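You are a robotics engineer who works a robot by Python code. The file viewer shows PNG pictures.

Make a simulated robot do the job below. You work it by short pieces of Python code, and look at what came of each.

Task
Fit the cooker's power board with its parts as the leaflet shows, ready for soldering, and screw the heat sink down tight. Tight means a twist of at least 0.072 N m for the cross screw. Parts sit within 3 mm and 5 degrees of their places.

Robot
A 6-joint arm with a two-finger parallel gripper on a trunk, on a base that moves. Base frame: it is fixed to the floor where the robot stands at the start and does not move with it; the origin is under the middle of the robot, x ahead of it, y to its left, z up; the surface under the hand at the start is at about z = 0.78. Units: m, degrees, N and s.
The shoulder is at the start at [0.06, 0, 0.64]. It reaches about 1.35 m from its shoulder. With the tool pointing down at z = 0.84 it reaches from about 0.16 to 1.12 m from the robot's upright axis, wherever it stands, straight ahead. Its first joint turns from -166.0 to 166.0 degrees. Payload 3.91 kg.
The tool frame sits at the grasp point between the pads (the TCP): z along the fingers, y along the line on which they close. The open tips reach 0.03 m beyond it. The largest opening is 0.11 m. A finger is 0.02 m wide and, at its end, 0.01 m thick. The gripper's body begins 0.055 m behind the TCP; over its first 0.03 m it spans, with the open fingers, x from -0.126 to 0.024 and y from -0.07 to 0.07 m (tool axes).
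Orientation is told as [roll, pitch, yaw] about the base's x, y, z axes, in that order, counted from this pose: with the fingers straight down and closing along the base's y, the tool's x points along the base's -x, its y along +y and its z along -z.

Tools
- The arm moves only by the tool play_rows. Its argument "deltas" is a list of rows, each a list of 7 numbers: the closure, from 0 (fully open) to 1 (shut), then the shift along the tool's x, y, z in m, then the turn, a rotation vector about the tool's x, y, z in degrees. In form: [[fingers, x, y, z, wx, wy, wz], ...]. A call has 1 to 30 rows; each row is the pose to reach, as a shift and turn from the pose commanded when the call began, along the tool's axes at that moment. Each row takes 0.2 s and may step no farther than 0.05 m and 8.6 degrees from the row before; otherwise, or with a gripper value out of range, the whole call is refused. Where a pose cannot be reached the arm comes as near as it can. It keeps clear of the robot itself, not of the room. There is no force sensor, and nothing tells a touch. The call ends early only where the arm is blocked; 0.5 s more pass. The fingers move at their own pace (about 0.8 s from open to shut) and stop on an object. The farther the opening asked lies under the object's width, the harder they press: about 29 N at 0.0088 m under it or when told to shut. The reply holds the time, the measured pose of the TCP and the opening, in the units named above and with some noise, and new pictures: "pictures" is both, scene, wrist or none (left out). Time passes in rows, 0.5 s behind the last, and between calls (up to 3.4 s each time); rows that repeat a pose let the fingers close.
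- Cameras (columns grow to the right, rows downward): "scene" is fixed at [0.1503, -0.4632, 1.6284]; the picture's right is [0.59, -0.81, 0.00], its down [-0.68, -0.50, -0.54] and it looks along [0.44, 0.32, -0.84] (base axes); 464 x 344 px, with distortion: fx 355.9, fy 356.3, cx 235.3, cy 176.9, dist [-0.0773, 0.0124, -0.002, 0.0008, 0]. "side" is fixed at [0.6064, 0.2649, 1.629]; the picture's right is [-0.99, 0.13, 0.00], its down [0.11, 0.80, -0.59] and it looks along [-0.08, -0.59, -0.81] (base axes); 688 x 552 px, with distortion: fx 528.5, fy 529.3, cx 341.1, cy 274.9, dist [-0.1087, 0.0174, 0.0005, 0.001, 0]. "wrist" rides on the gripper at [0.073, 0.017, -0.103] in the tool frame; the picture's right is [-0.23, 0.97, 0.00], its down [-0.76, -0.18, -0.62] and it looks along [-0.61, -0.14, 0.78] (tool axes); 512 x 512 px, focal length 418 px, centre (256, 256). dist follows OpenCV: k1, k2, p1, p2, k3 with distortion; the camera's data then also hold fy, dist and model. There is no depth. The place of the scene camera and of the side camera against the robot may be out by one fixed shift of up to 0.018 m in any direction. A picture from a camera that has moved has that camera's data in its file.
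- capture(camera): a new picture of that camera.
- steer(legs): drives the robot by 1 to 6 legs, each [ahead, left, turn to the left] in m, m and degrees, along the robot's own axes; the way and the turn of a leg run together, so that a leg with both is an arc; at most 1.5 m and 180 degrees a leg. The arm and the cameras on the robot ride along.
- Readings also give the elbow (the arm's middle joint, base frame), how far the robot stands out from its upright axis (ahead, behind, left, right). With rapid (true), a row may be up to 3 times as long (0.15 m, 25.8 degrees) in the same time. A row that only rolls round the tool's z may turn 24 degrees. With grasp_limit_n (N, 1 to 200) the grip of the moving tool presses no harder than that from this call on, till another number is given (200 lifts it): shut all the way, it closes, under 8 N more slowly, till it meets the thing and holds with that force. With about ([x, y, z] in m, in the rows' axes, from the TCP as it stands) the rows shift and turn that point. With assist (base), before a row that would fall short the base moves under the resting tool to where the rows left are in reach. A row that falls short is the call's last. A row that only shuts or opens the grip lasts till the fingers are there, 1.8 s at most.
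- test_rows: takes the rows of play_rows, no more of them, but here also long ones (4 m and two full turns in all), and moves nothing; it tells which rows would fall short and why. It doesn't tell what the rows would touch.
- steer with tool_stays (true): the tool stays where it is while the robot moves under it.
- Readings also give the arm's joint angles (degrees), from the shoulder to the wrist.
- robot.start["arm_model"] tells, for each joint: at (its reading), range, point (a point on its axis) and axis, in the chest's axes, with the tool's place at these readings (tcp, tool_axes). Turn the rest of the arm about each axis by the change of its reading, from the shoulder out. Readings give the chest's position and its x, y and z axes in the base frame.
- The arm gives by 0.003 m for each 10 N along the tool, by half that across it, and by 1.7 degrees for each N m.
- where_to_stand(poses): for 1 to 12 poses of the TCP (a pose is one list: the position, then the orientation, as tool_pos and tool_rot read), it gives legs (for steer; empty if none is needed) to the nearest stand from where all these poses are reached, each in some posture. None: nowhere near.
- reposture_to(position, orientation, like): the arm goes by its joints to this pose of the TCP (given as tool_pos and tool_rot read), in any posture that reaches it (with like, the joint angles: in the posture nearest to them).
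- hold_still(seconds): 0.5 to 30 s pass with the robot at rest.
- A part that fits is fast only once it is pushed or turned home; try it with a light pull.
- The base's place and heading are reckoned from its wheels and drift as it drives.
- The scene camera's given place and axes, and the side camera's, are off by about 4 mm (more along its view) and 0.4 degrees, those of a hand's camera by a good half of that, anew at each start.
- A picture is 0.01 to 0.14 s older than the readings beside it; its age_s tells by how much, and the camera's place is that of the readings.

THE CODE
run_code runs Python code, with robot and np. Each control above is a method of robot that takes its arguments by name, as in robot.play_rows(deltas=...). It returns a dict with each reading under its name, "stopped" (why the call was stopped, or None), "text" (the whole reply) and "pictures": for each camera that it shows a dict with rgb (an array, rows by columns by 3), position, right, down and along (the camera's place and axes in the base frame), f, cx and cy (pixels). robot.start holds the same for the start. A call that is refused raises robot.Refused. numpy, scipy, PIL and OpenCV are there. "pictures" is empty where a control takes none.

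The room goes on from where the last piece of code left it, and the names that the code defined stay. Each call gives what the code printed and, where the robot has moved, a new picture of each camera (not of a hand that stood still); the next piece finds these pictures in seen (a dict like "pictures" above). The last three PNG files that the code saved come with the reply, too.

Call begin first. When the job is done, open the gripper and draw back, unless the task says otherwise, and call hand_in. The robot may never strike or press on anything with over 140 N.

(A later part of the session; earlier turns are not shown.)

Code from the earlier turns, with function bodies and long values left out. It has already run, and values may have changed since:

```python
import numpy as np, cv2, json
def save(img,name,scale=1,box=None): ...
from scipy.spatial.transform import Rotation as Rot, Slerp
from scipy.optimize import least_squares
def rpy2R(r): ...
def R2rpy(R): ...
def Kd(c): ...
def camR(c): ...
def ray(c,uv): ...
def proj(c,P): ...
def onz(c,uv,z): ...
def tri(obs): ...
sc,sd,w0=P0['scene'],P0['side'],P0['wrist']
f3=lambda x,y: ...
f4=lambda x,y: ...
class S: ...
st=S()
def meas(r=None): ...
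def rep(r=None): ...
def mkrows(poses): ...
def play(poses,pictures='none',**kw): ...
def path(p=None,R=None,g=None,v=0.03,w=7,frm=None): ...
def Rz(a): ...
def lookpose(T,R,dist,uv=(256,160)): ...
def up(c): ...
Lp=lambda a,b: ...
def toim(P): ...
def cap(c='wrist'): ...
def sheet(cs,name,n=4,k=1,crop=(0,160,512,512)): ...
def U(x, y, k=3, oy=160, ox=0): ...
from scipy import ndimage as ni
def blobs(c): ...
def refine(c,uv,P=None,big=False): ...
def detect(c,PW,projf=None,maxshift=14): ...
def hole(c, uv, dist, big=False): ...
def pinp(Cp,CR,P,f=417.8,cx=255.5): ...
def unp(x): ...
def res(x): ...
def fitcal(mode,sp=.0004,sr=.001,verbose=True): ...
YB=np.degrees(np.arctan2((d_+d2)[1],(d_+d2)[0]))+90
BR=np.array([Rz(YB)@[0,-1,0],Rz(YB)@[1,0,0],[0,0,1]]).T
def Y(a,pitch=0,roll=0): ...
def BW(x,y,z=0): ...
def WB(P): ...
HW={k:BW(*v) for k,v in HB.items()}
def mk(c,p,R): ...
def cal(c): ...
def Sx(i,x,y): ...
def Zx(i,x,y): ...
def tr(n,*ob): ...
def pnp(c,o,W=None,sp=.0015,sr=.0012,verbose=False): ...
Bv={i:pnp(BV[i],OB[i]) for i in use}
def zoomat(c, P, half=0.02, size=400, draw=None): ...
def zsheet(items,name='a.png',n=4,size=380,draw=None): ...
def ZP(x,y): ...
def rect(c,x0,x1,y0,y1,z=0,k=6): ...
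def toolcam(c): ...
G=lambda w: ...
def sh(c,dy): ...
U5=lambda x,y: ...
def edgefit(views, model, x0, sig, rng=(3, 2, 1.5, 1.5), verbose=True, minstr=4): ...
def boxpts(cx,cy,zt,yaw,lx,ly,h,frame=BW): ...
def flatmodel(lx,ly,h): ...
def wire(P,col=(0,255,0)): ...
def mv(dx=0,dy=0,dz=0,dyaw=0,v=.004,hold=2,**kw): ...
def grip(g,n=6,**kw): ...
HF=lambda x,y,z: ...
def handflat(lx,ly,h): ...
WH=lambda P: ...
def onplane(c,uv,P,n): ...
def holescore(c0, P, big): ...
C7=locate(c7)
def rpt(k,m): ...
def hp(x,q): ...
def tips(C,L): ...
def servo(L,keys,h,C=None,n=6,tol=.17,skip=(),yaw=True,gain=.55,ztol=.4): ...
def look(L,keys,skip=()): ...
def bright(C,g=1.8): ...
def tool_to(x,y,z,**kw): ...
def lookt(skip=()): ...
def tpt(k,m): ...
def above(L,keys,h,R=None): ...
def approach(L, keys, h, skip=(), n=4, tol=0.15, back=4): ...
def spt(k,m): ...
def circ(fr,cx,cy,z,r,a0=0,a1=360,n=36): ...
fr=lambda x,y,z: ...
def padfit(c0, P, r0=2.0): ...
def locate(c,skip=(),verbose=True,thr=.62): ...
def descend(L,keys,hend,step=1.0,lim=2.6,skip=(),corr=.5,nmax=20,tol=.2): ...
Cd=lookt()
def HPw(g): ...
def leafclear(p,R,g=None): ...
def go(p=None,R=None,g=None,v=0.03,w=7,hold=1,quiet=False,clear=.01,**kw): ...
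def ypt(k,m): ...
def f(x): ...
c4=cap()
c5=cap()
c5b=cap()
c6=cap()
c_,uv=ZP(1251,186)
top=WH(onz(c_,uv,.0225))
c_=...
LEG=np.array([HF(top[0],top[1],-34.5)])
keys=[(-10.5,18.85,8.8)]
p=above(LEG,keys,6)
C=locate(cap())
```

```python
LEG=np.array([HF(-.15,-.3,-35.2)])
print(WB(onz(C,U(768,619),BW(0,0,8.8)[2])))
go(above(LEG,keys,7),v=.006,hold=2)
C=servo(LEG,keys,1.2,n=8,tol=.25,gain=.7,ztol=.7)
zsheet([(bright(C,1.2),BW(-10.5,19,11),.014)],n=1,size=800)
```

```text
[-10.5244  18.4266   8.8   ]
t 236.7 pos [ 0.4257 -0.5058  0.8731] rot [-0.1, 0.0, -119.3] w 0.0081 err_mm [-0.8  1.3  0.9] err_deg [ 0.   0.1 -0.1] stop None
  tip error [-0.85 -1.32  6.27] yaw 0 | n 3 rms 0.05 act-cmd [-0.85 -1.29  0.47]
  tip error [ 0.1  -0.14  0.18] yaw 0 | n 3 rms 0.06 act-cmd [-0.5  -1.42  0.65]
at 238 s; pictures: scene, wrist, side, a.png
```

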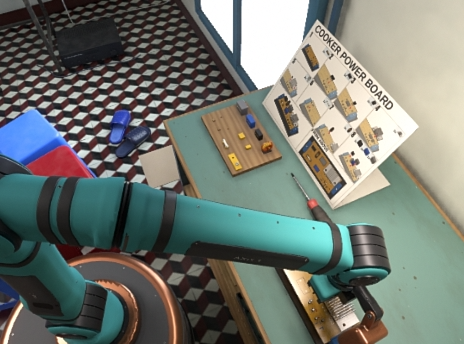

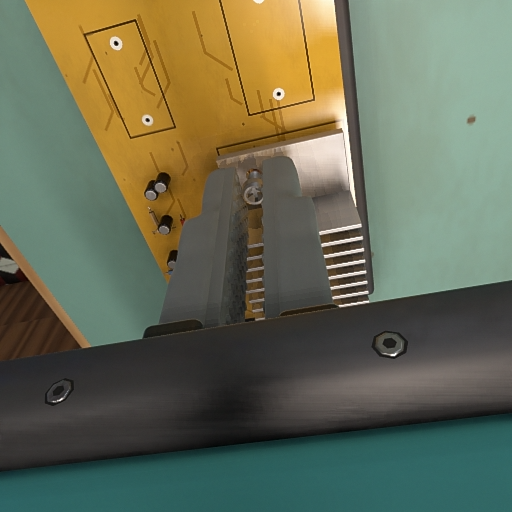

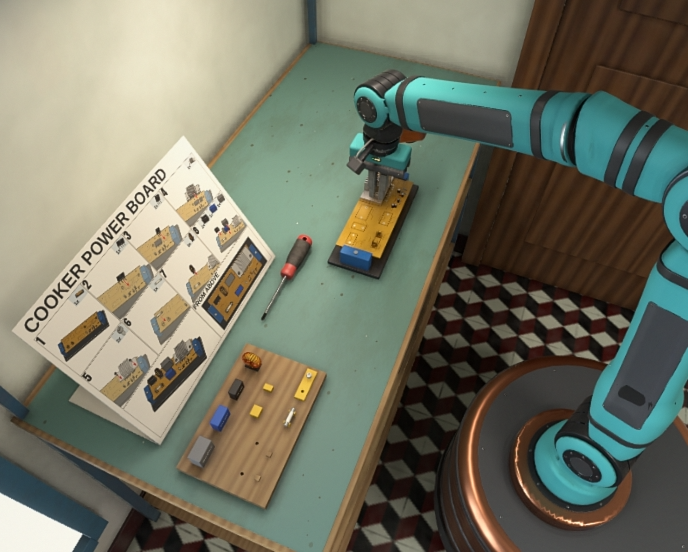

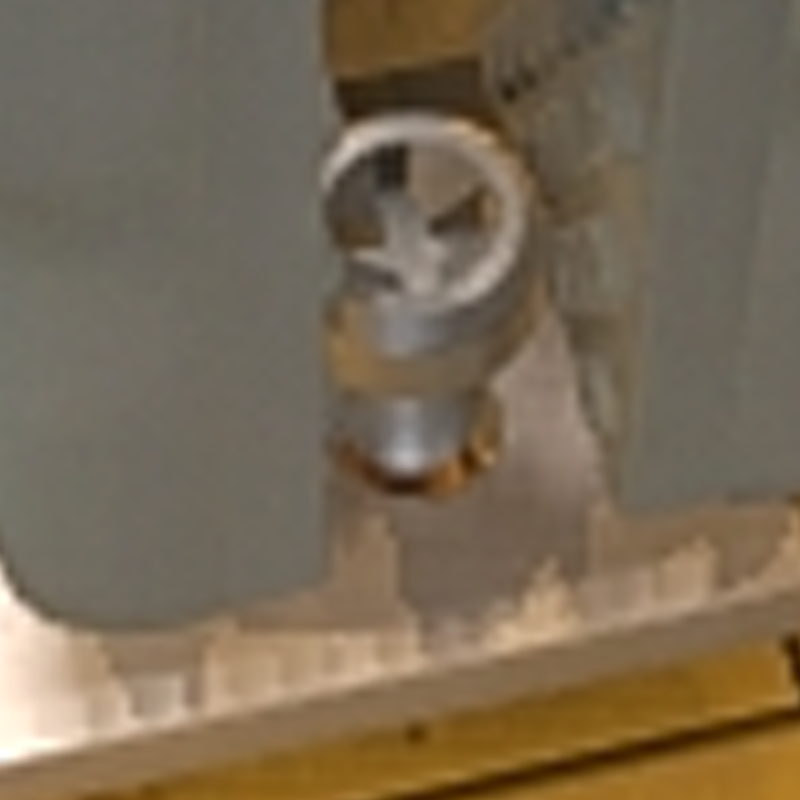

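```python
keys=[(-10.5,18.7,8.8)]
Cs=descend(LEG,keys,-5.5,step=1.0,lim=2.6,tol=.3)
zsheet([(bright(toolcam(C),1.2),HF(0,-1,-28),.012) for C in Cs],n=4,size=380)
```

```text
tips at [ 0.04  0.35 -0.12] | n 3 rms 0.03 act-cmd [-0.55 -1.08  0.15] w 0.0081
  tips at [-0.06  0.55 -0.57] | n 3 rms 0.03 act-cmd [-0.65 -0.89  0.7 ] w 0.0081
  tips at [-0.18  0.84 -1.98] | n 3 rms 0.04 act-cmd [-0.77 -0.6   0.29] w 0.0081
  tips at [ 0.72  0.64 -2.59] | n 3 rms 0.04 act-cmd [ 0.13 -0.8   0.69] w 0.0081
  tips at [-0.46  0.38 -3.99] | n 3 rms 0.08 act-cmd [-0.74 -1.05  0.28] w 0.0081
  tips at [-0.39  0.6  -4.68] | n 3 rms 0.03 act-cmd [-0.89 -0.8   0.59] w 0.0081
  tips at [-0.2   0.34 -5.49] | n 3 rms 0.02 act-cmd [-0.89 -1.05  0.78] w 0.0081
  tips at [-0.2   0.34 -5.5 ] | n 3 rms 0.02 act-cmd [-0.89 -1.05  1.78] w 0.0081
  tips at [-0.17  0.32 -5.6 ] | n 3 rms 0.04 act-cmd [-0.87 -1.07  2.67] w 0.0081
at 244 s; pictures: scene, wrist, side, a.png
```

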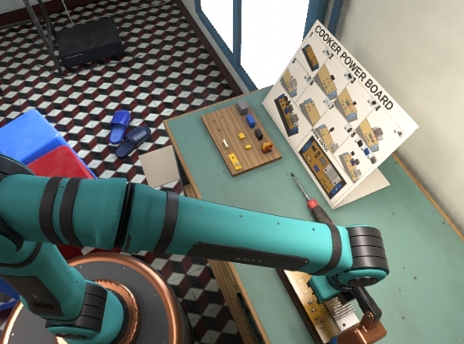

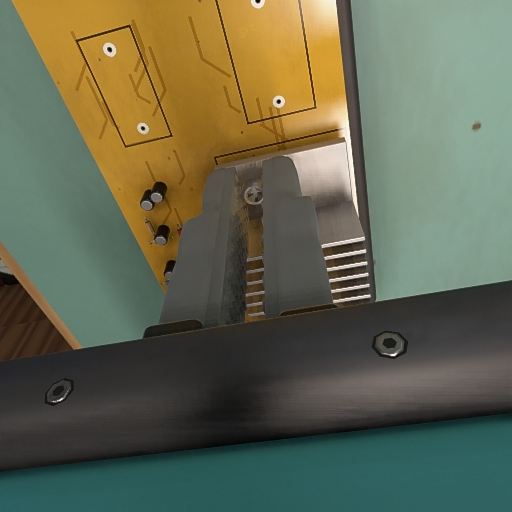

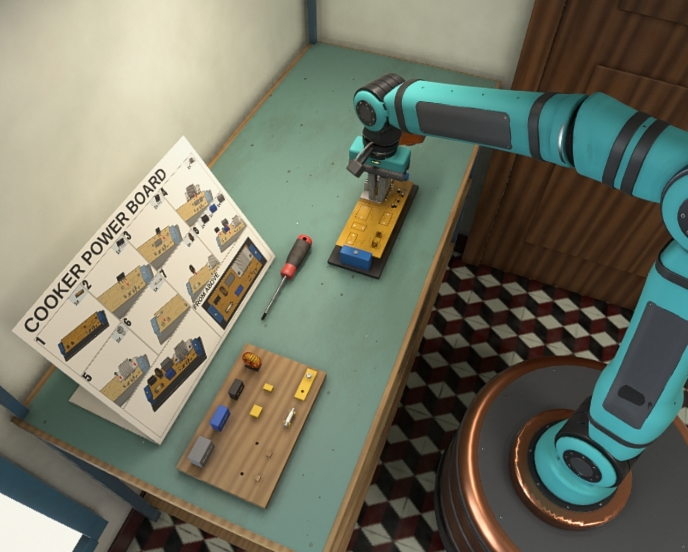

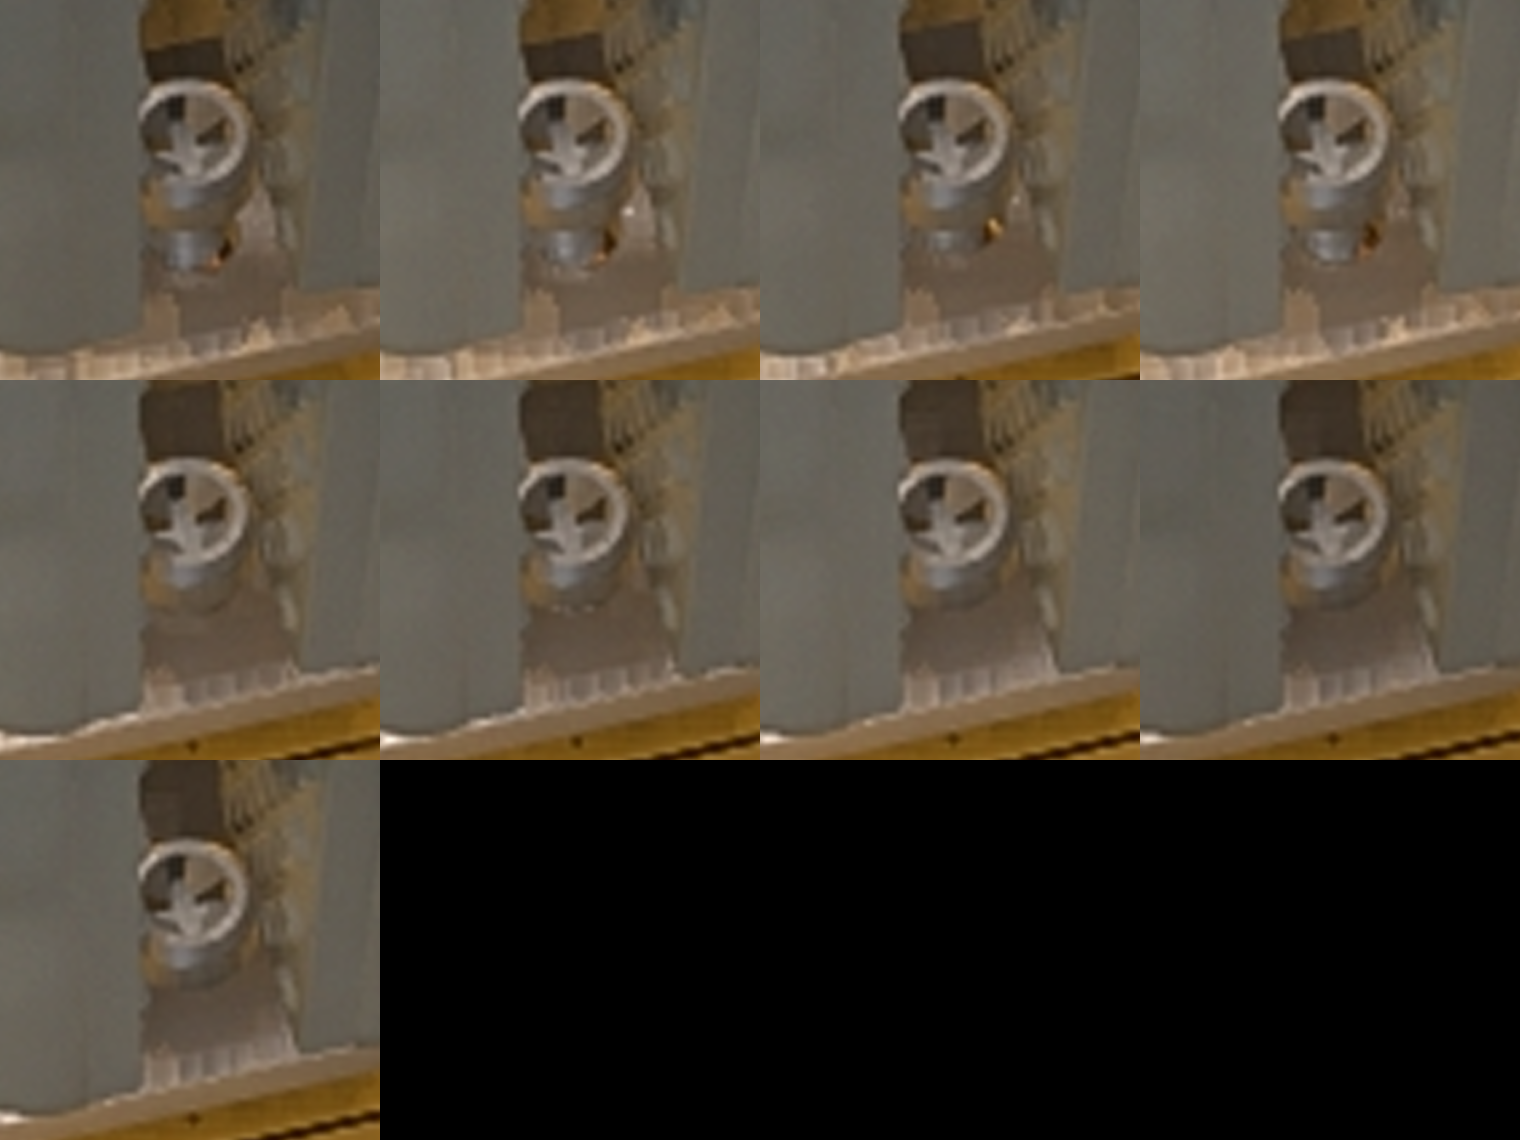

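```python
mv(-.4,-.6,2.0,quiet=True); look(LEG,keys)
grip(G(.018),6); mv(0,0,35,v=.006); Ca=lookt()
zsheet([(Ca,BW(-10.5,19,13),.015)],name='b.png',n=1,size=600,draw=[(circ(BW,-10.5,19,16,3.6),(0,255,0))])
mv(0,0,40,v=.02)
go(BW(-200,0,115),Y(YB),quiet=True); go(BW(-422.4,-7,80),Y(YB+90),g=G(.02),quiet=True)
tool_to(-422.4,-7,25,v=.012,hold=2); tool_to(-422.4,-7,9.6,v=.004,hold=2); c4=cap()
zsheet([(toolcam(c4),HF(0,-1,-25),.018)],n=1,size=800,draw=[(circ(HF,-.25,0,-22.5,3.7),(0,255,0))])
```

```text
tips at [-0.18  0.3  -5.56] | n 3 rms 0.05 act-cmd [-0.48 -0.54  0.71] w 0.0081
t 246.2 pos [ 0.4262 -0.5067  0.8584] rot [-0.2, -0.1, -119.3] w 0.0182 err_mm [-0.8  1.  -0.5] err_deg [ 0.   0.2 -0.1] stop None
t 248.0 pos [ 0.4264 -0.5073  0.894 ] rot [-0.2, -0.1, -119.3] w 0.0182 err_mm [-0.6  0.4  0.1] err_deg [ 0.   0.2 -0.1] stop None
  tool [-11.03  18.74  73.12] | n 4 rms 0.06 act-cmd [-1.09 -0.68  0.39] w 0.0182
t 248.8 pos [ 0.4261 -0.5064  0.9342] rot [-0.2, -0.1, -119.3] w 0.0182 err_mm [-0.9  1.3  0.3] err_deg [ 0.   0.2 -0.1] stop None
t 257.1 pos [ 0.6047 -0.1335  0.8461] rot [0.1, -0.1, 60.8] w 0.0202 err_mm [-0.8  1.4 -0.1] err_deg [0.1 0.  0. ] stop None
t 258.4 pos [ 0.6051 -0.133   0.8324] rot [0.1, -0.1, 60.8] w 0.0202 err_mm [-0.4  1.9  1.6] err_deg [0.1 0.  0. ] stop None
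at 258 s; pictures: scene, wrist, side, b.png, a.png
```

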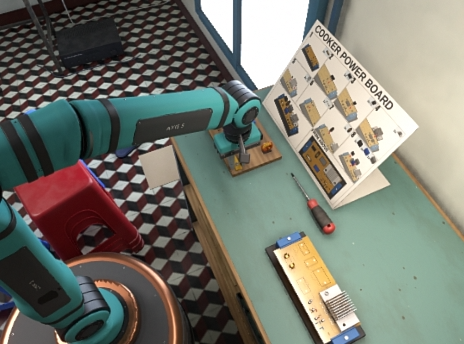

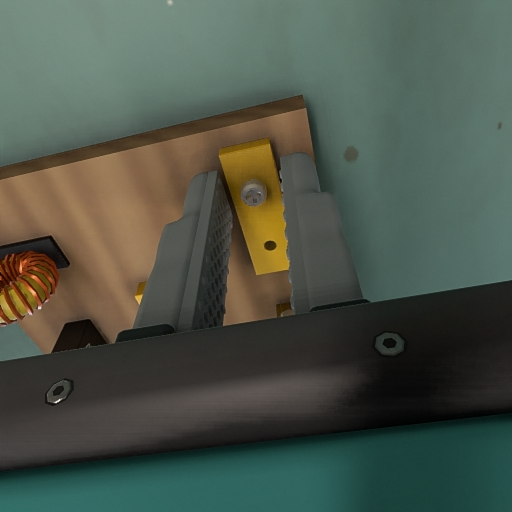

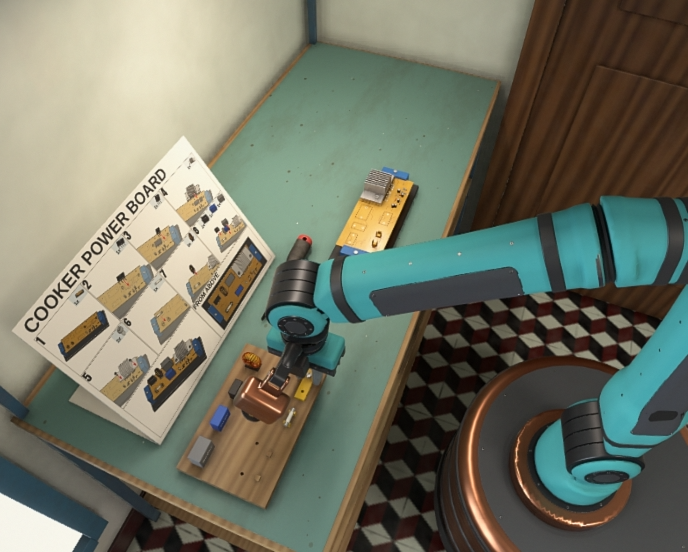

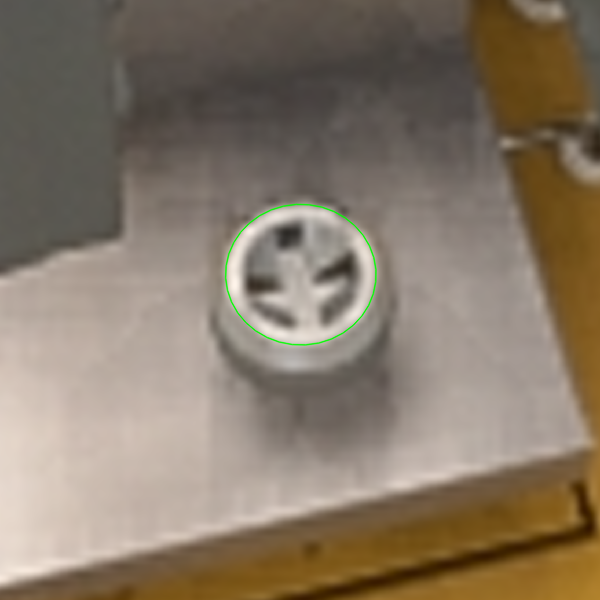

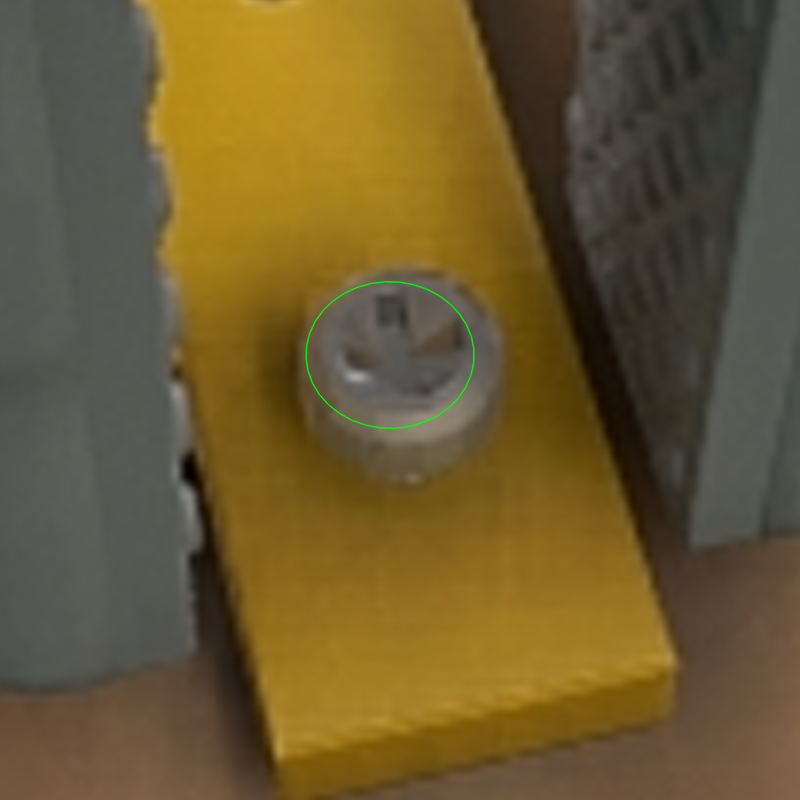

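```python
mv(-.3,.4,0,quiet=True)
grip(1.0,8,grasp_limit_n=12); c5=cap()
mv(0,0,6,v=.002); mv(0,0,12,v=.003); mv(0,-25,30,v=.015); c6=cap()
go(st.p+[0,0,.05],v=.02,quiet=True)
keys=[(61.5,18.75,8.8)]
p=above(LEG,keys,6); go([p[0],p[1],.93],v=.03); go(p+[0,0,.025],v=.012,hold=2)
c7=cap(); C=locate(c7)
save(up(c7),'b.png',3,(0,160,512,512))
zsheet([(bright(toolcam(c),1.2),HF(0,-1,-27),.012) for c in (c5,c6,c7)],n=3,size=500,draw=[(circ(HF,.2,-.2,-22.5,3.6),(0,255,0)),(circ(HF,-.15,-.3,-35.2,2.3,200,340),(0,255,0))])
```

```text
t 261.6 pos [ 0.6049 -0.1336  0.832 ] rot [0.2, -0.1, 60.8] w 0.0085 err_mm [-1.1  1.2  1.2] err_deg [0.2 0.1 0. ] stop None
t 262.8 pos [ 0.605  -0.1346  0.8377] rot [0.2, -0.1, 60.8] w 0.0085 err_mm [-1.   0.2  0.9] err_deg [0.2 0.1 0. ] stop None
t 264.0 pos [ 0.606  -0.1347  0.8489] rot [0.2, -0.1, 60.8] w 0.0085 err_mm [0.  0.1 0.1] err_deg [0.2 0.1 0. ] stop None
t 265.1 pos [ 0.5834 -0.123   0.8785] rot [0.2, -0.1, 60.8] w 0.0085 err_mm [-0.8 -0.4 -0.3] err_deg [0.2 0.1 0. ] stop None
t 270.8 pos [ 0.3924 -0.5711  0.9325] rot [0.2, -0.1, 60.8] w 0.0085 err_mm [ 0.6 -1.6  2.5] err_deg [0.2 0.1 0. ] stop None
t 271.8 pos [ 0.3925 -0.5703  0.8975] rot [0.3, -0.1, 60.8] w 0.0085 err_mm [ 0.7 -0.8  1.3] err_deg [0.2 0.2 0. ] stop None
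holes b2 t2 t3 rms 0.06 | tool [62.22 18.26 76.33] act-cmd [ 1.02 -0.64  1.33] rot [-0.2   0.07 -0.05]
at 272 s; pictures: scene, wrist, side, b.png, a.png
```

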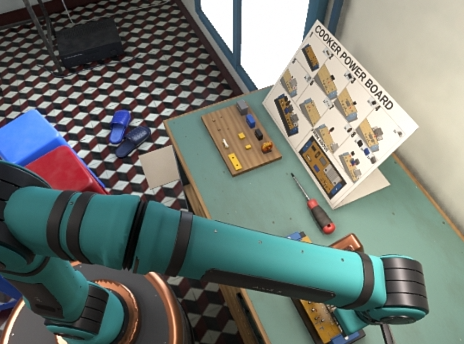

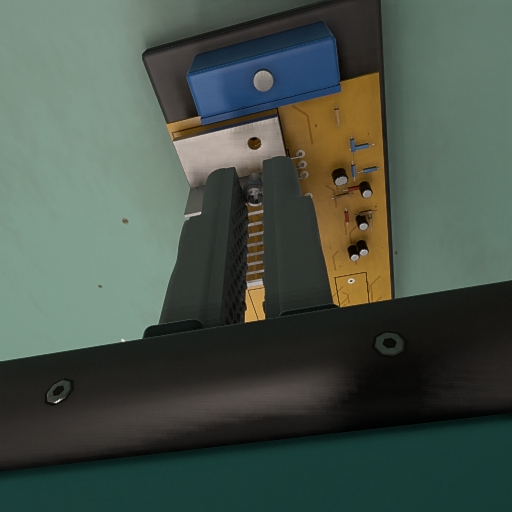

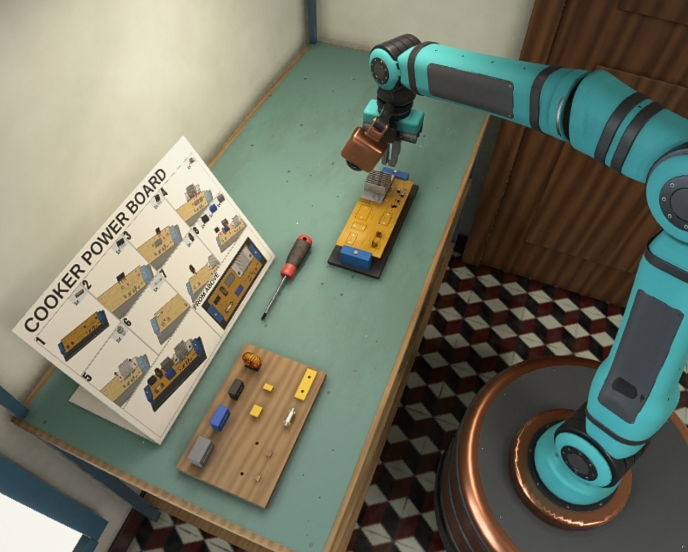

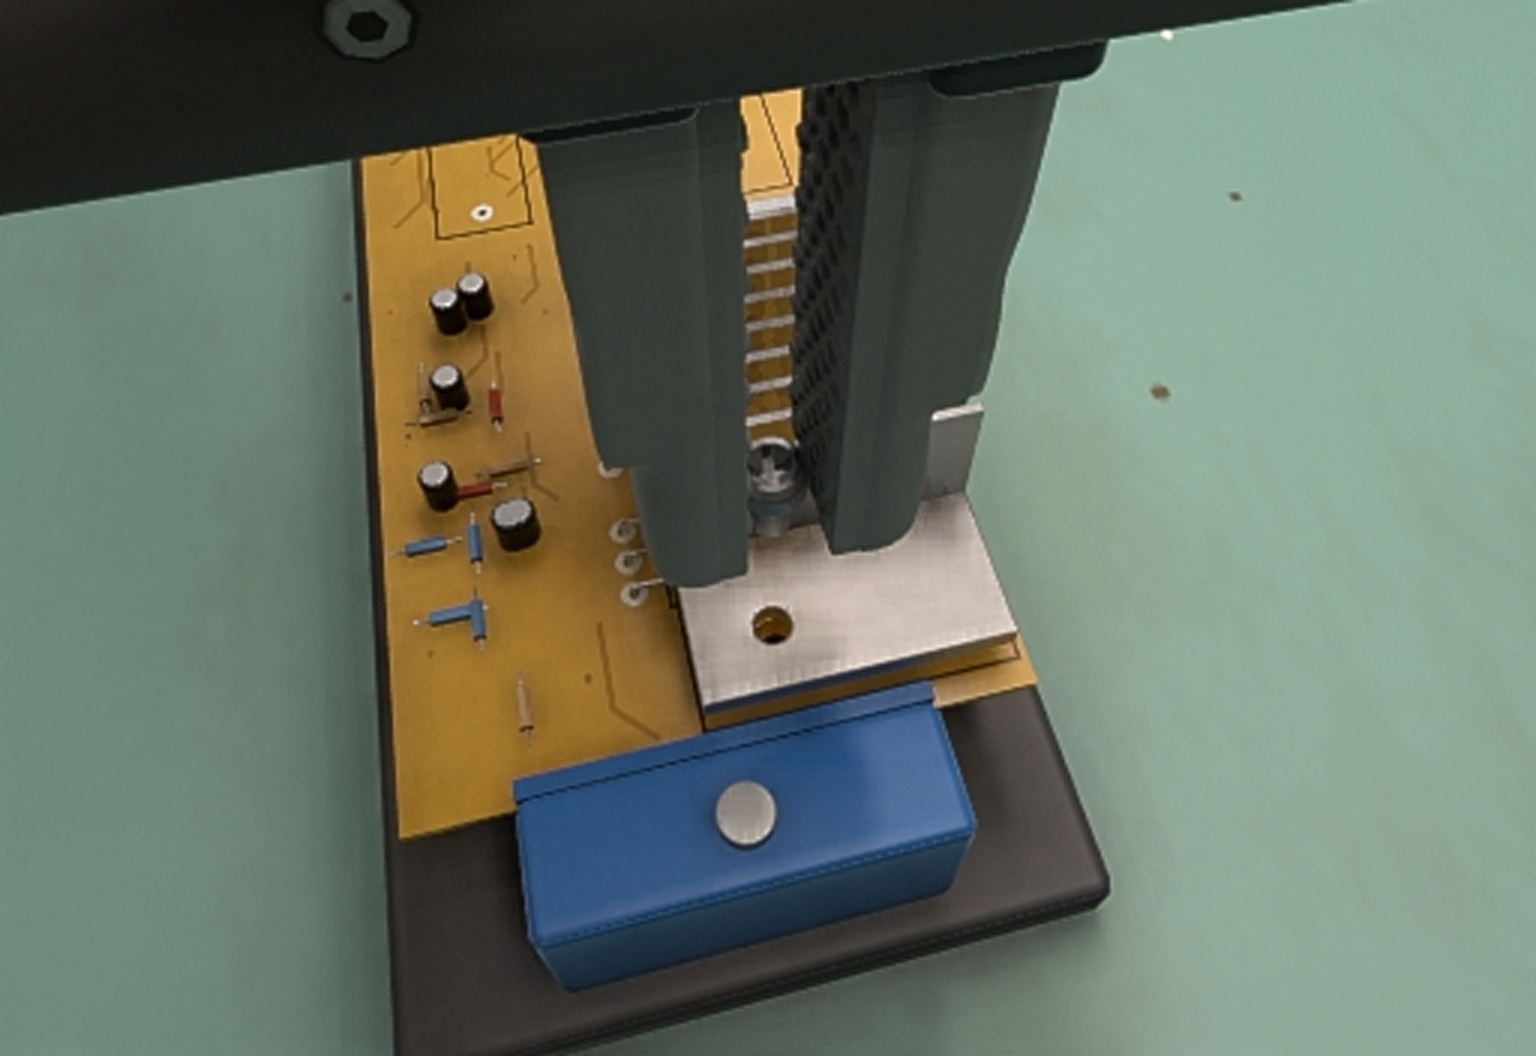

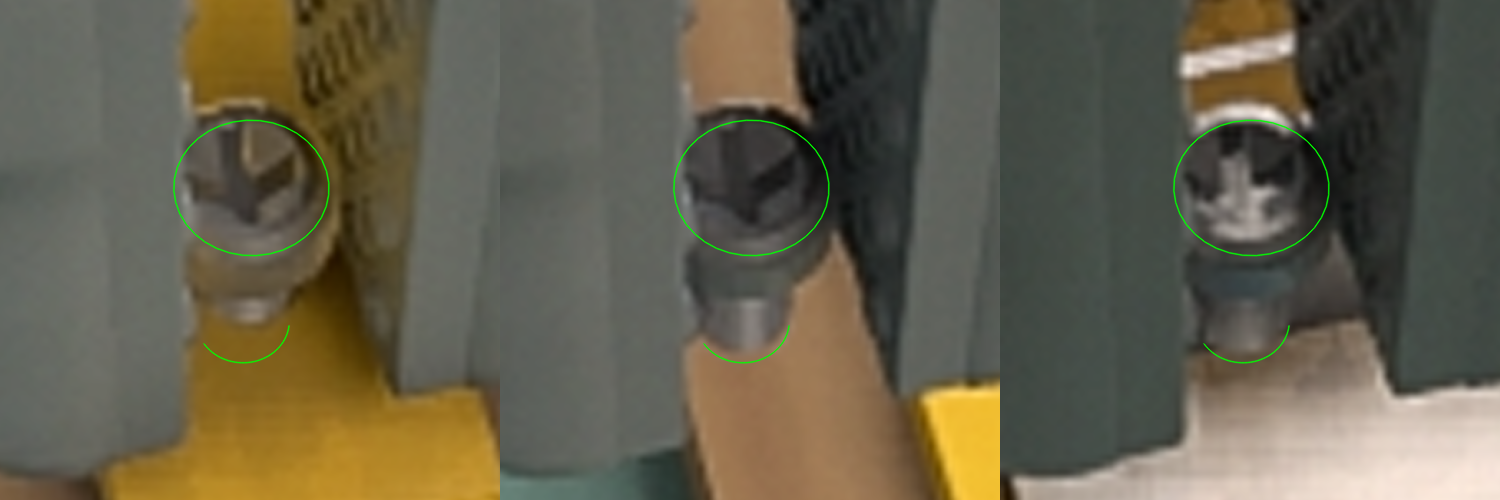

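```python
def discfit(c0,P,r0,chan,rng=1.0,maxstd=.15):
    ch=cv2.GaussianBlur(c0['rgb'][...,chan].astype(np.float32),(0,0),.5); ctr=np.zeros(2)
    ang=np.radians(np.arange(0,360,10)); rr=np.arange(max(.3,r0-rng),r0+rng,.05)
    for it in range(4):
        Q=np.stack([ctr[0]+np.outer(np.cos(ang),rr),ctr[1]+np.outer(np.sin(ang),rr),np.zeros((len(ang),len(rr)))],-1)
        uv=pinp(c0['position'],camR(c0),P+Q.reshape(-1,3)@BR.T/1000)
        if uv.min()<1 or uv.max()>510: return None
        v=ni.map_coordinates(ch,[uv[:,1],uv[:,0]],order=1).reshape(len(ang),-1)
        g=v[:,:-6]-v[:,6:]; j=g.argmax(1); gm=g.max(1); rm=rr[3:-3]
        w=np.clip(g-.6*gm[:,None],0,None)*(abs(rm[None]-rm[j][:,None])<.4)+1e-9; re=(w*rm).sum(1)/w.sum(1)
        ok=gm>max(6,.25*np.median(gm))
        if ok.sum()<28: return None
        pts=ctr+np.c_[np.cos(ang),np.sin(ang)][ok]*re[ok,None]
        so=least_squares(lambda x:np.hypot(*(pts-x[:2]).T)-x[2],np.r_[ctr,r0],loss='soft_l1',f_scale=.05); ctr=so.x[:2]
    if so.fun.std()>maxstd or abs(so.x[2]-r0)>.35: return None
    return proj(c0,P+BR@np.r_[ctr,0]/1000),so.x[2]
DISC=dict(kR=([85.4,9.1,7.8],4.0,0),kL=([-160.7,9.1,7.6],4.0,0),e1=([-12.5,-17.5,7],1.9,2),e2=([-10.2,-22.5,7],1.9,2),e3=([6.7,-23.6,7],1.9,2),e4=([25.3,-26.6,7],1.9,2))
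views=[Bv[i] for i in Bv if i!=10]+[C7,Cd,Ca]
DL={}
for k,(q,r0,chn) in DISC.items():
    P=BW(*q)
    for it in range(3):
        ob=[(v,discfit(v,P,r0,chn,maxstd=.25)) for v in views]; ob=[(v,u) for v,u in ob if u is not None]
        if len(ob)<3: break
        P,e=tri([(v,u[0]) for v,u in ob]); 
        good=[(v,u[0]) for (v,u),ee in zip(ob,e) if ee<=max(.4,np.median(e))]
        P,e2=tri(good); r0=np.median([u[1] for v,u in ob])
    print(k,np.round(WB(P),2),round(r0,2),e); DL[k]=(P,r0,chn)
```

```text
kR [85.5   9.03  7.81] 3.94 [0.1, 0.1, 0.1, 0.1, 0.1, 0.1, 0.1, 0.0, 0.2, 0.1]
kL [-160.51    9.02    7.8 ] 3.92 [0.0, 0.2, 0.1, 0.1, 0.1]
e1 [-13.14 -17.86   7.4 ] 1.99 [0.2, 0.1, 0.1, 0.1, 0.0, 0.1, 0.1, 0.1, 0.2, 0.2]
e2 [-10.83 -22.73   7.39] 1.99 [0.2, 0.1, 0.1, 0.0, 0.1, 0.0, 0.2, 0.1, 0.2, 0.1]
e3 [  5.85 -23.84   7.33] 1.98 [0.2, 0.1, 0.1, 0.1, 0.1, 0.2, 0.2, 0.1, 0.0]
e4 [ 24.24 -27.     7.4 ] 1.97 [0.2, 0.0, 0.1, 0.1, 0.1, 0.1, 0.1, 0.0]
at 272 s; pictures: none, as the robot has not moved
```

```python
locate0=locate
def locate(c,skip=(),verbose=True):
    import io,contextlib
    with contextlib.redirect_stdout(io.StringIO()): c0=locate0(c,skip,verbose=False)
    o=dict(c0['o']) if c0 else {}; W=dict(HW); W.update({k:v[0] for k,v in DL.items()})
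    if c0 is None: c0=cal(c)
    for it in range(2):
        for k,(P,r0,chn) in DL.items():
            if k in skip: continue
            u=discfit(c0,P,r0,chn,rng=1.0 if (len(o)>1 or r0<3) else 2.5,maxstd=.2)
            if u is not None and np.linalg.norm(u[0]-proj(c0,P))<(2.0 if len(o)>2 else 6): o[k]=u[0]
        if len(o)<2: print('too few landmarks',list(o)); return None
        c0=pnp(c,o,W); o={k:v for k,v in o.items() if np.linalg.norm(proj(c0,W[k])-v)<.5}; c0=pnp(c,o,W)
    c0['o']=o
    if verbose: print('marks',' '.join(o),'rms %.2f'%c0['rms'],'| tool',np.round(WB(c0['p']),2),'act-cmd',np.round(WB(c0['p'])-WB(c['cp']),2),'rot',np.round(Rot.from_matrix(BR.T@c0['R']@c['cR'].T@BR).as_rotvec(degrees=True),2))
    return c0
C=locate(c7); print(WB(onz(C,U(773,625),BW(0,0,8.8)[2])))
LEG=np.array([HF(-.15,.2,-34.9)])
go(above(LEG,keys,7),v=.006,hold=2)
C=servo(LEG,keys,1.2,n=8,tol=.25,gain=.7,ztol=.7)
zsheet([(bright(C,1.5),BW(61.5,19,11),.014)],n=1,size=700)
```

```text
marks b2 t2 t3 kR e1 e2 e3 e4 rms 0.07 | tool [62.21 18.23 76.2 ] act-cmd [ 1.01 -0.67  1.2 ] rot [-0.21  0.08 -0.1 ]
[61.6373 18.6051  8.8   ]
t 273.3 pos [ 0.3917 -0.5691  0.8717] rot [0.2, -0.1, 60.8] w 0.0085 err_mm [ 0.1  0.9 -0.2] err_deg [0.2 0.1 0. ] stop None
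  tip error [-0.2  -0.59  5.76] yaw 0 | n 7 rms 0.11 act-cmd [-0.15 -0.5  -0.04]
  tip error [ 0.5  -0.22  0.76] yaw 0 | n 5 rms 0.07 act-cmd [ 0.41 -0.55  0.72]
  tip error [ 0.42  0.29 -0.31] yaw 0 | n 5 rms 0.11 act-cmd [ 0.67 -0.18  0.18]
  tip error [0.3 0.6 0. ] yaw 0 | n 4 rms 0.10 act-cmd [0.84 0.32 0.28]
  tip error [-0.2  -0.02 -0.42] yaw 0 | n 4 rms 0.08 act-cmd [ 0.55  0.12 -0.14]
at 276 s; pictures: scene, wrist, side, a.png
```

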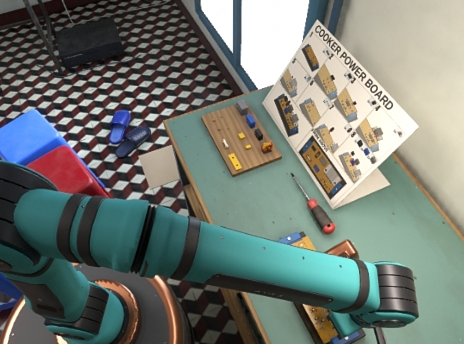

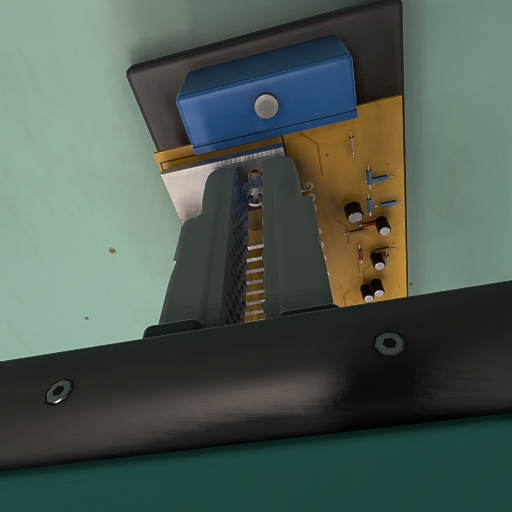

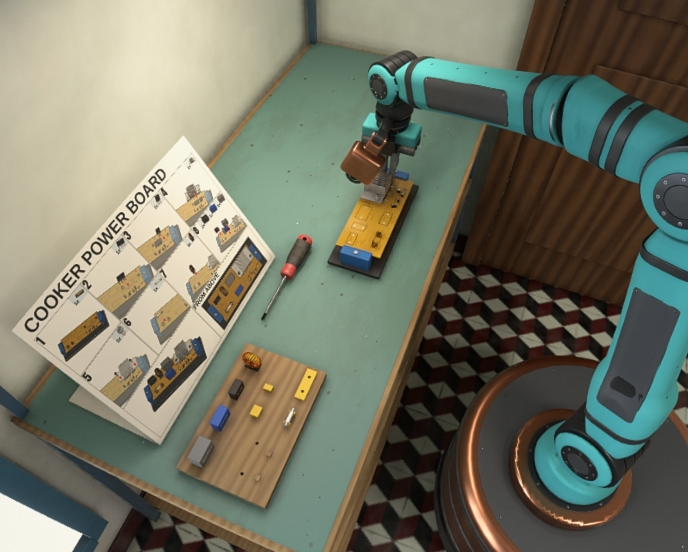

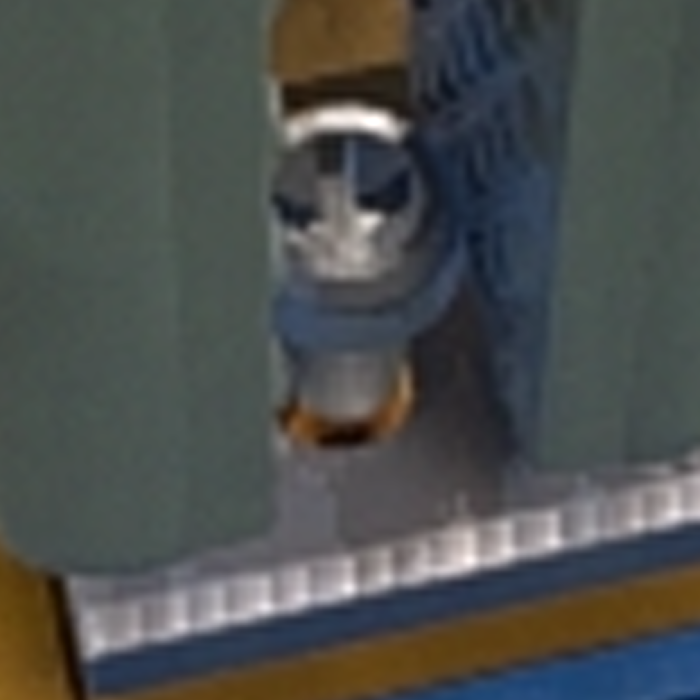

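```python
keys=[(61.55,18.85,8.8)]
mv(.3,0,0,quiet=True)
Cs=descend(LEG,keys,-6,step=1.0,lim=2.4,tol=.3)
zsheet([(bright(toolcam(C),1.5),HF(0,-1,-28),.012) for C in Cs],n=5,size=300)
```

```text
tips at [-0.31  0.11  0.28] | n 5 rms 0.09 act-cmd [0.2  0.36 0.36] w 0.0085
  tips at [-0.08 -0.72 -0.56] | n 4 rms 0.07 act-cmd [ 0.27 -0.47  0.52] w 0.0085
  tips at [-0.15 -0.34 -1.5 ] | n 4 rms 0.08 act-cmd [ 0.19 -0.45  0.58] w 0.0085
  tips at [-0.23 -0.05 -2.05] | n 4 rms 0.11 act-cmd [ 0.11 -0.33  1.02] w 0.0085
  tips at [-0.73 -0.7  -3.41] | n 3 rms 0.07 act-cmd [-0.38 -0.98  0.67] w 0.0085
  tips at [ 0.01 -0.27 -4.95] | n 3 rms 0.09 act-cmd [-0.01 -0.9   0.13] w 0.0085
  tips at [-0.08  0.1  -5.75] | n 3 rms 0.09 act-cmd [-0.09 -0.53  0.33] w 0.0085
  tips at [-0.11  0.12 -5.85] | n 3 rms 0.10 act-cmd [-0.09 -0.51  1.22] w 0.0082
  tips at [-0.08  0.12 -5.81] | n 3 rms 0.09 act-cmd [-0.06 -0.51  2.27] w 0.0082
  tips at [-0.07  0.13 -5.84] | n 3 rms 0.10 act-cmd [-0.05 -0.5   3.24] w 0.0082
at 284 s; pictures: scene, wrist, side, a.png
```

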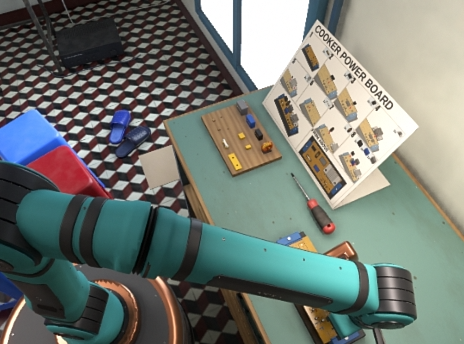

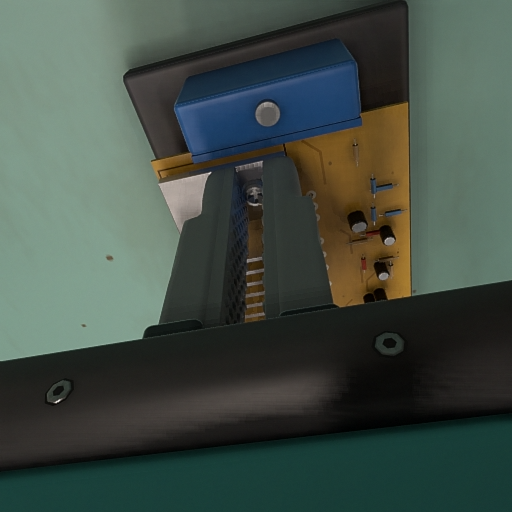

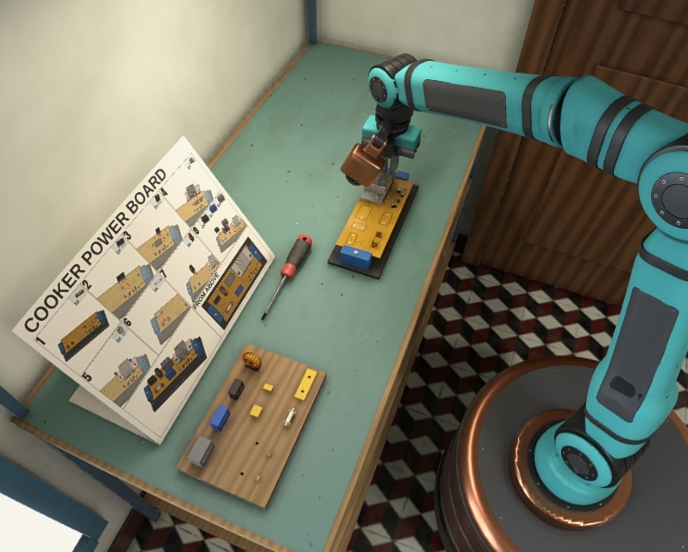

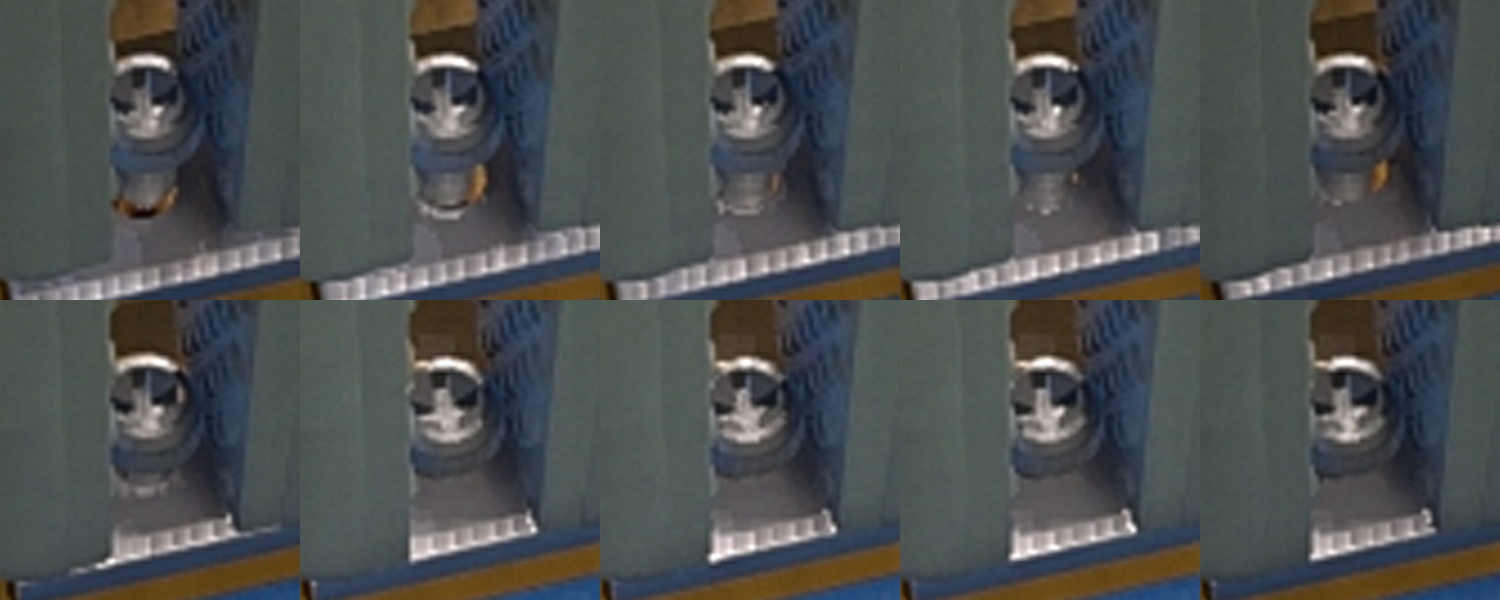

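```python
mv(0,-.2,2.6,quiet=True); look(LEG,keys)
grip(G(.018),6); mv(0,0,40,v=.006); Ca=lookt()
go(BW(40,25,100),Y(YB+45),g=G(.09),quiet=True); go(BW(25,20,85),Y(YB),hold=2); Cs0=lookt()
zsheet([(Ca,BW(61.5,19,13),.012)]+[(Cs0,BW(x_,19,13),.012) for x_ in (-10.5,61.5)],name='b.png',n=3,size=500,draw=[(circ(BW,x_,19,16,3.6),(0,255,0)) for x_ in (-10.5,61.5)])
EV=[]
for q in [(200,-60,130),(200,-110,60),(290,-60,130)]:
    tool_to(*q,hold=2); EV.append(cap())
sheet(EV,'a.png',3)
for n_,uv in dict(corner=(499,82),back=(317,42),door1=(466,262),door2=(688,345)).items(): print(n_,WB(onz(sd,uv,.78 if n_[0]!='d' else 0)),onz(sd,uv,.78 if n_[0]!='d' else 0))
```

```text
tips at [-0.09  0.11 -5.9 ] | n 3 rms 0.09 act-cmd [-0.11 -0.32  0.58] w 0.0082
t 286.7 pos [ 0.3917 -0.5693  0.8592] rot [0.2, -0.1, 60.8] w 0.0183 err_mm [-0.4  1.   0.8] err_deg [0.2 0.1 0. ] stop None
t 288.6 pos [ 0.3924 -0.5693  0.8984] rot [0.2, -0.1, 60.8] w 0.0184 err_mm [ 0.3  1.  -0. ] err_deg [0.2 0.1 0. ] stop None
  tool [61.8  19.62 77.04] | n 7 rms 0.08 act-cmd [-0.01  0.11 -0.18] w 0.0184
t 292.4 pos [ 0.4103 -0.5369  0.9067] rot [-0.2, -0.1, -29.2] w 0.0905 err_mm [-0.2  1.6  0.5] err_deg [-0.2  0.   0. ] stop None
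  tool [24.16 19.06 85.5 ] | n 13 rms 0.05 act-cmd [-0.84 -0.94  0.5 ] w 0.0905
t 294.3 pos [ 0.2558 -0.6499  0.9512] rot [-0.1, -0.2, -29.1] w 0.0905 err_mm [0.6 2.2 0. ] err_deg [-0.2 -0.1  0.1] stop None
t 295.4 pos [ 0.212  -0.6258  0.8804] rot [-0.2, -0.1, -29.1] w 0.0905 err_mm [ 0.5  1.9 -0.8] err_deg [-0.2  0.   0.1] stop None
t 297.0 pos [ 0.2102 -0.7312  0.9501] rot [-0.1, 0.0, -29.2] w 0.0905 err_mm [-1.  -0.6 -1.1] err_deg [-0.1  0.   0. ] stop None
corner [ 595.1476 -136.1915  -41.2   ] [-0.0043 -0.9596  0.78  ]
back [595.0578 420.3035 -41.2   ] [ 0.4813 -1.2314  0.78  ]
door1 [ 577.2483 -191.9106 -821.2   ] [-0.0442 -0.9168  0.    ]
door2 [  511.3362 -1051.0918  -821.2   ] [-0.7617 -0.4396  0.    ]
at 297 s; pictures: scene, wrist, side, b.png, a.png
```

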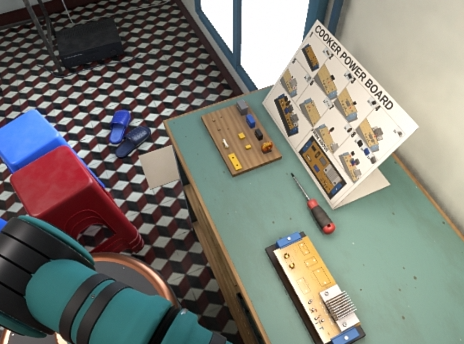

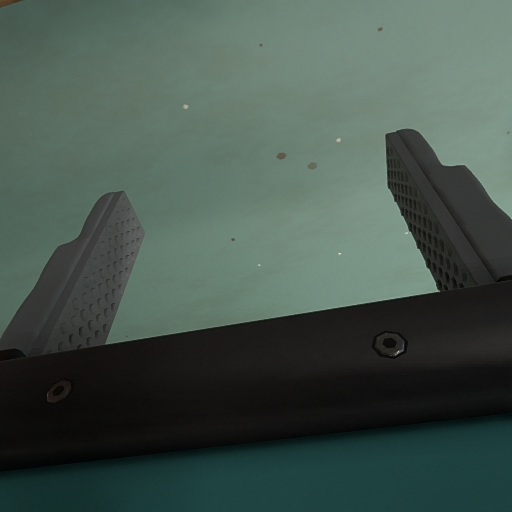

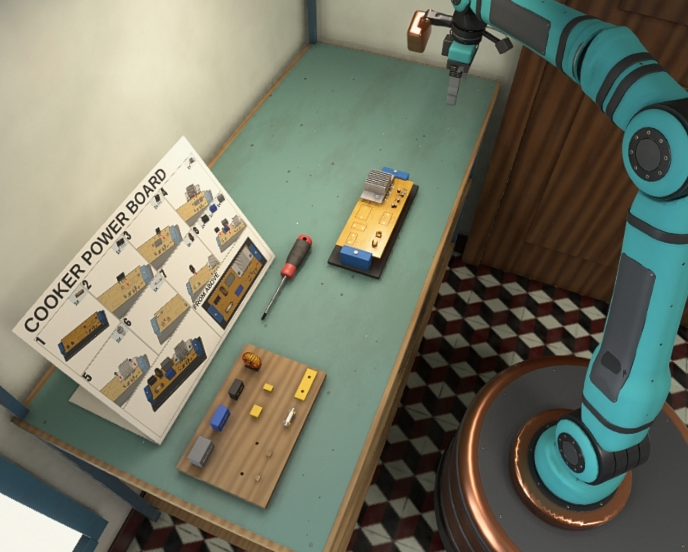

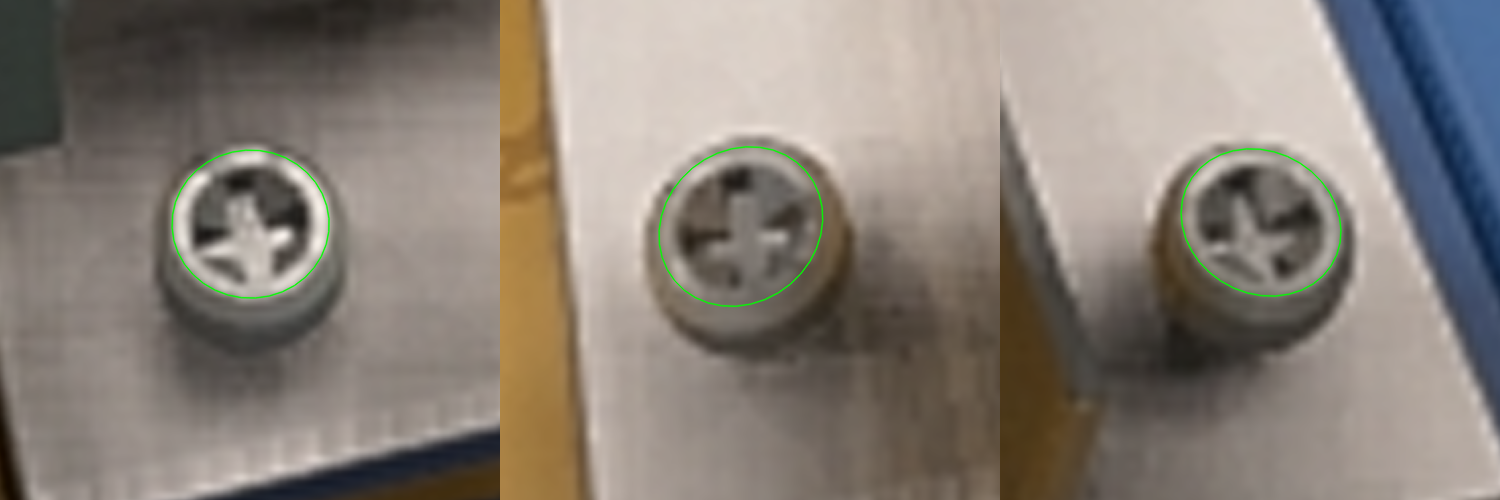

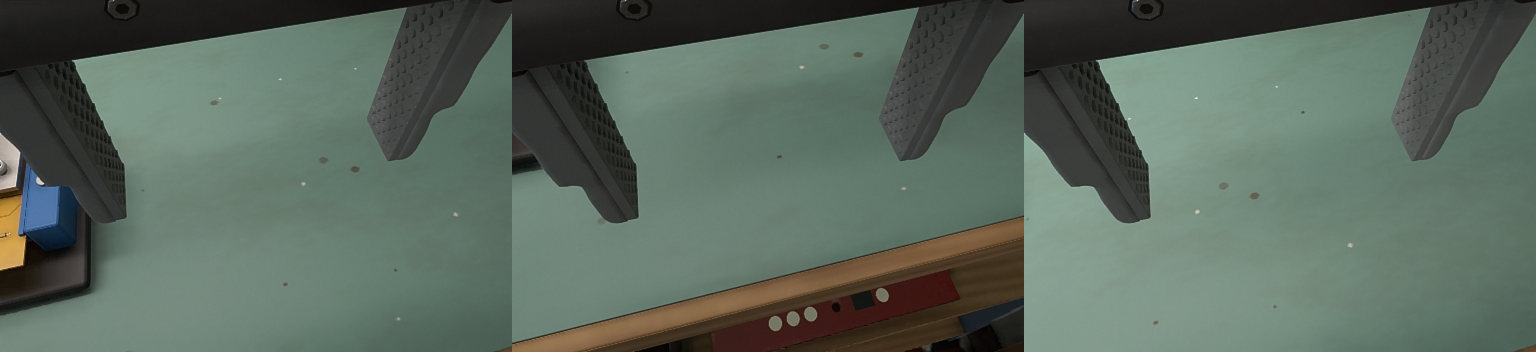

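```python
tool_to(230,-150,130,quiet=True); tool_to(230,-170,90,hold=2); EV.append(cap())
go(BW(230,-230,30),Y(YB,-25),hold=2); EV.append(cap())
E=[cal(c) for c in EV]
save(up(EV[1]),'a.png',3,(0,160,512,512)); save(up(EV[3]),'b.png',3,(0,160,512,512)); save(up(EV[4]),'c.png',3,(0,160,512,512))
print(st.last['text'])
```

```text
t 299.7 pos [ 0.1451 -0.6252  0.9124] rot [-0.1, 0.0, -29.2] w 0.0905 err_mm [ 0.6 -0.7  1.2] err_deg [-0.1  0.   0. ] stop None
t 301.0 pos [ 0.093  -0.5975  0.8528] rot [0.1, -24.7, -29.5] w 0.0905 err_mm [ 0.8 -2.3  1.6] err_deg [ 0.2  0.2 -0.2] stop None
t: 301.0
tool_pos: [0.093, -0.5975, 0.8528]
tool_rot: [0.1, -24.7, -29.5]
width: 0.0905
joint angles: [94.5, -0.6, 0.0, 116.1, 27.2, 56.6, -78.6]
elbow: [0.0555, -0.0421, 1.2292]
joints allow a turn about the tool's z of: [250.0, -90.0]
robot x, y, heading: [0.003, 0.001, -0.2]
stands out: [0.305, 0.305, 0.305, 0.698]
chest position: [0.0601, -0.0012, 0.6397]
chest axes: [[1.0, 0.0001, -0.0008], [-0.0001, 1.0, 0.002], [0.0008, -0.002, 1.0]]
at 301 s; pictures: scene, wrist, side, a.png, b.png, c.png
```

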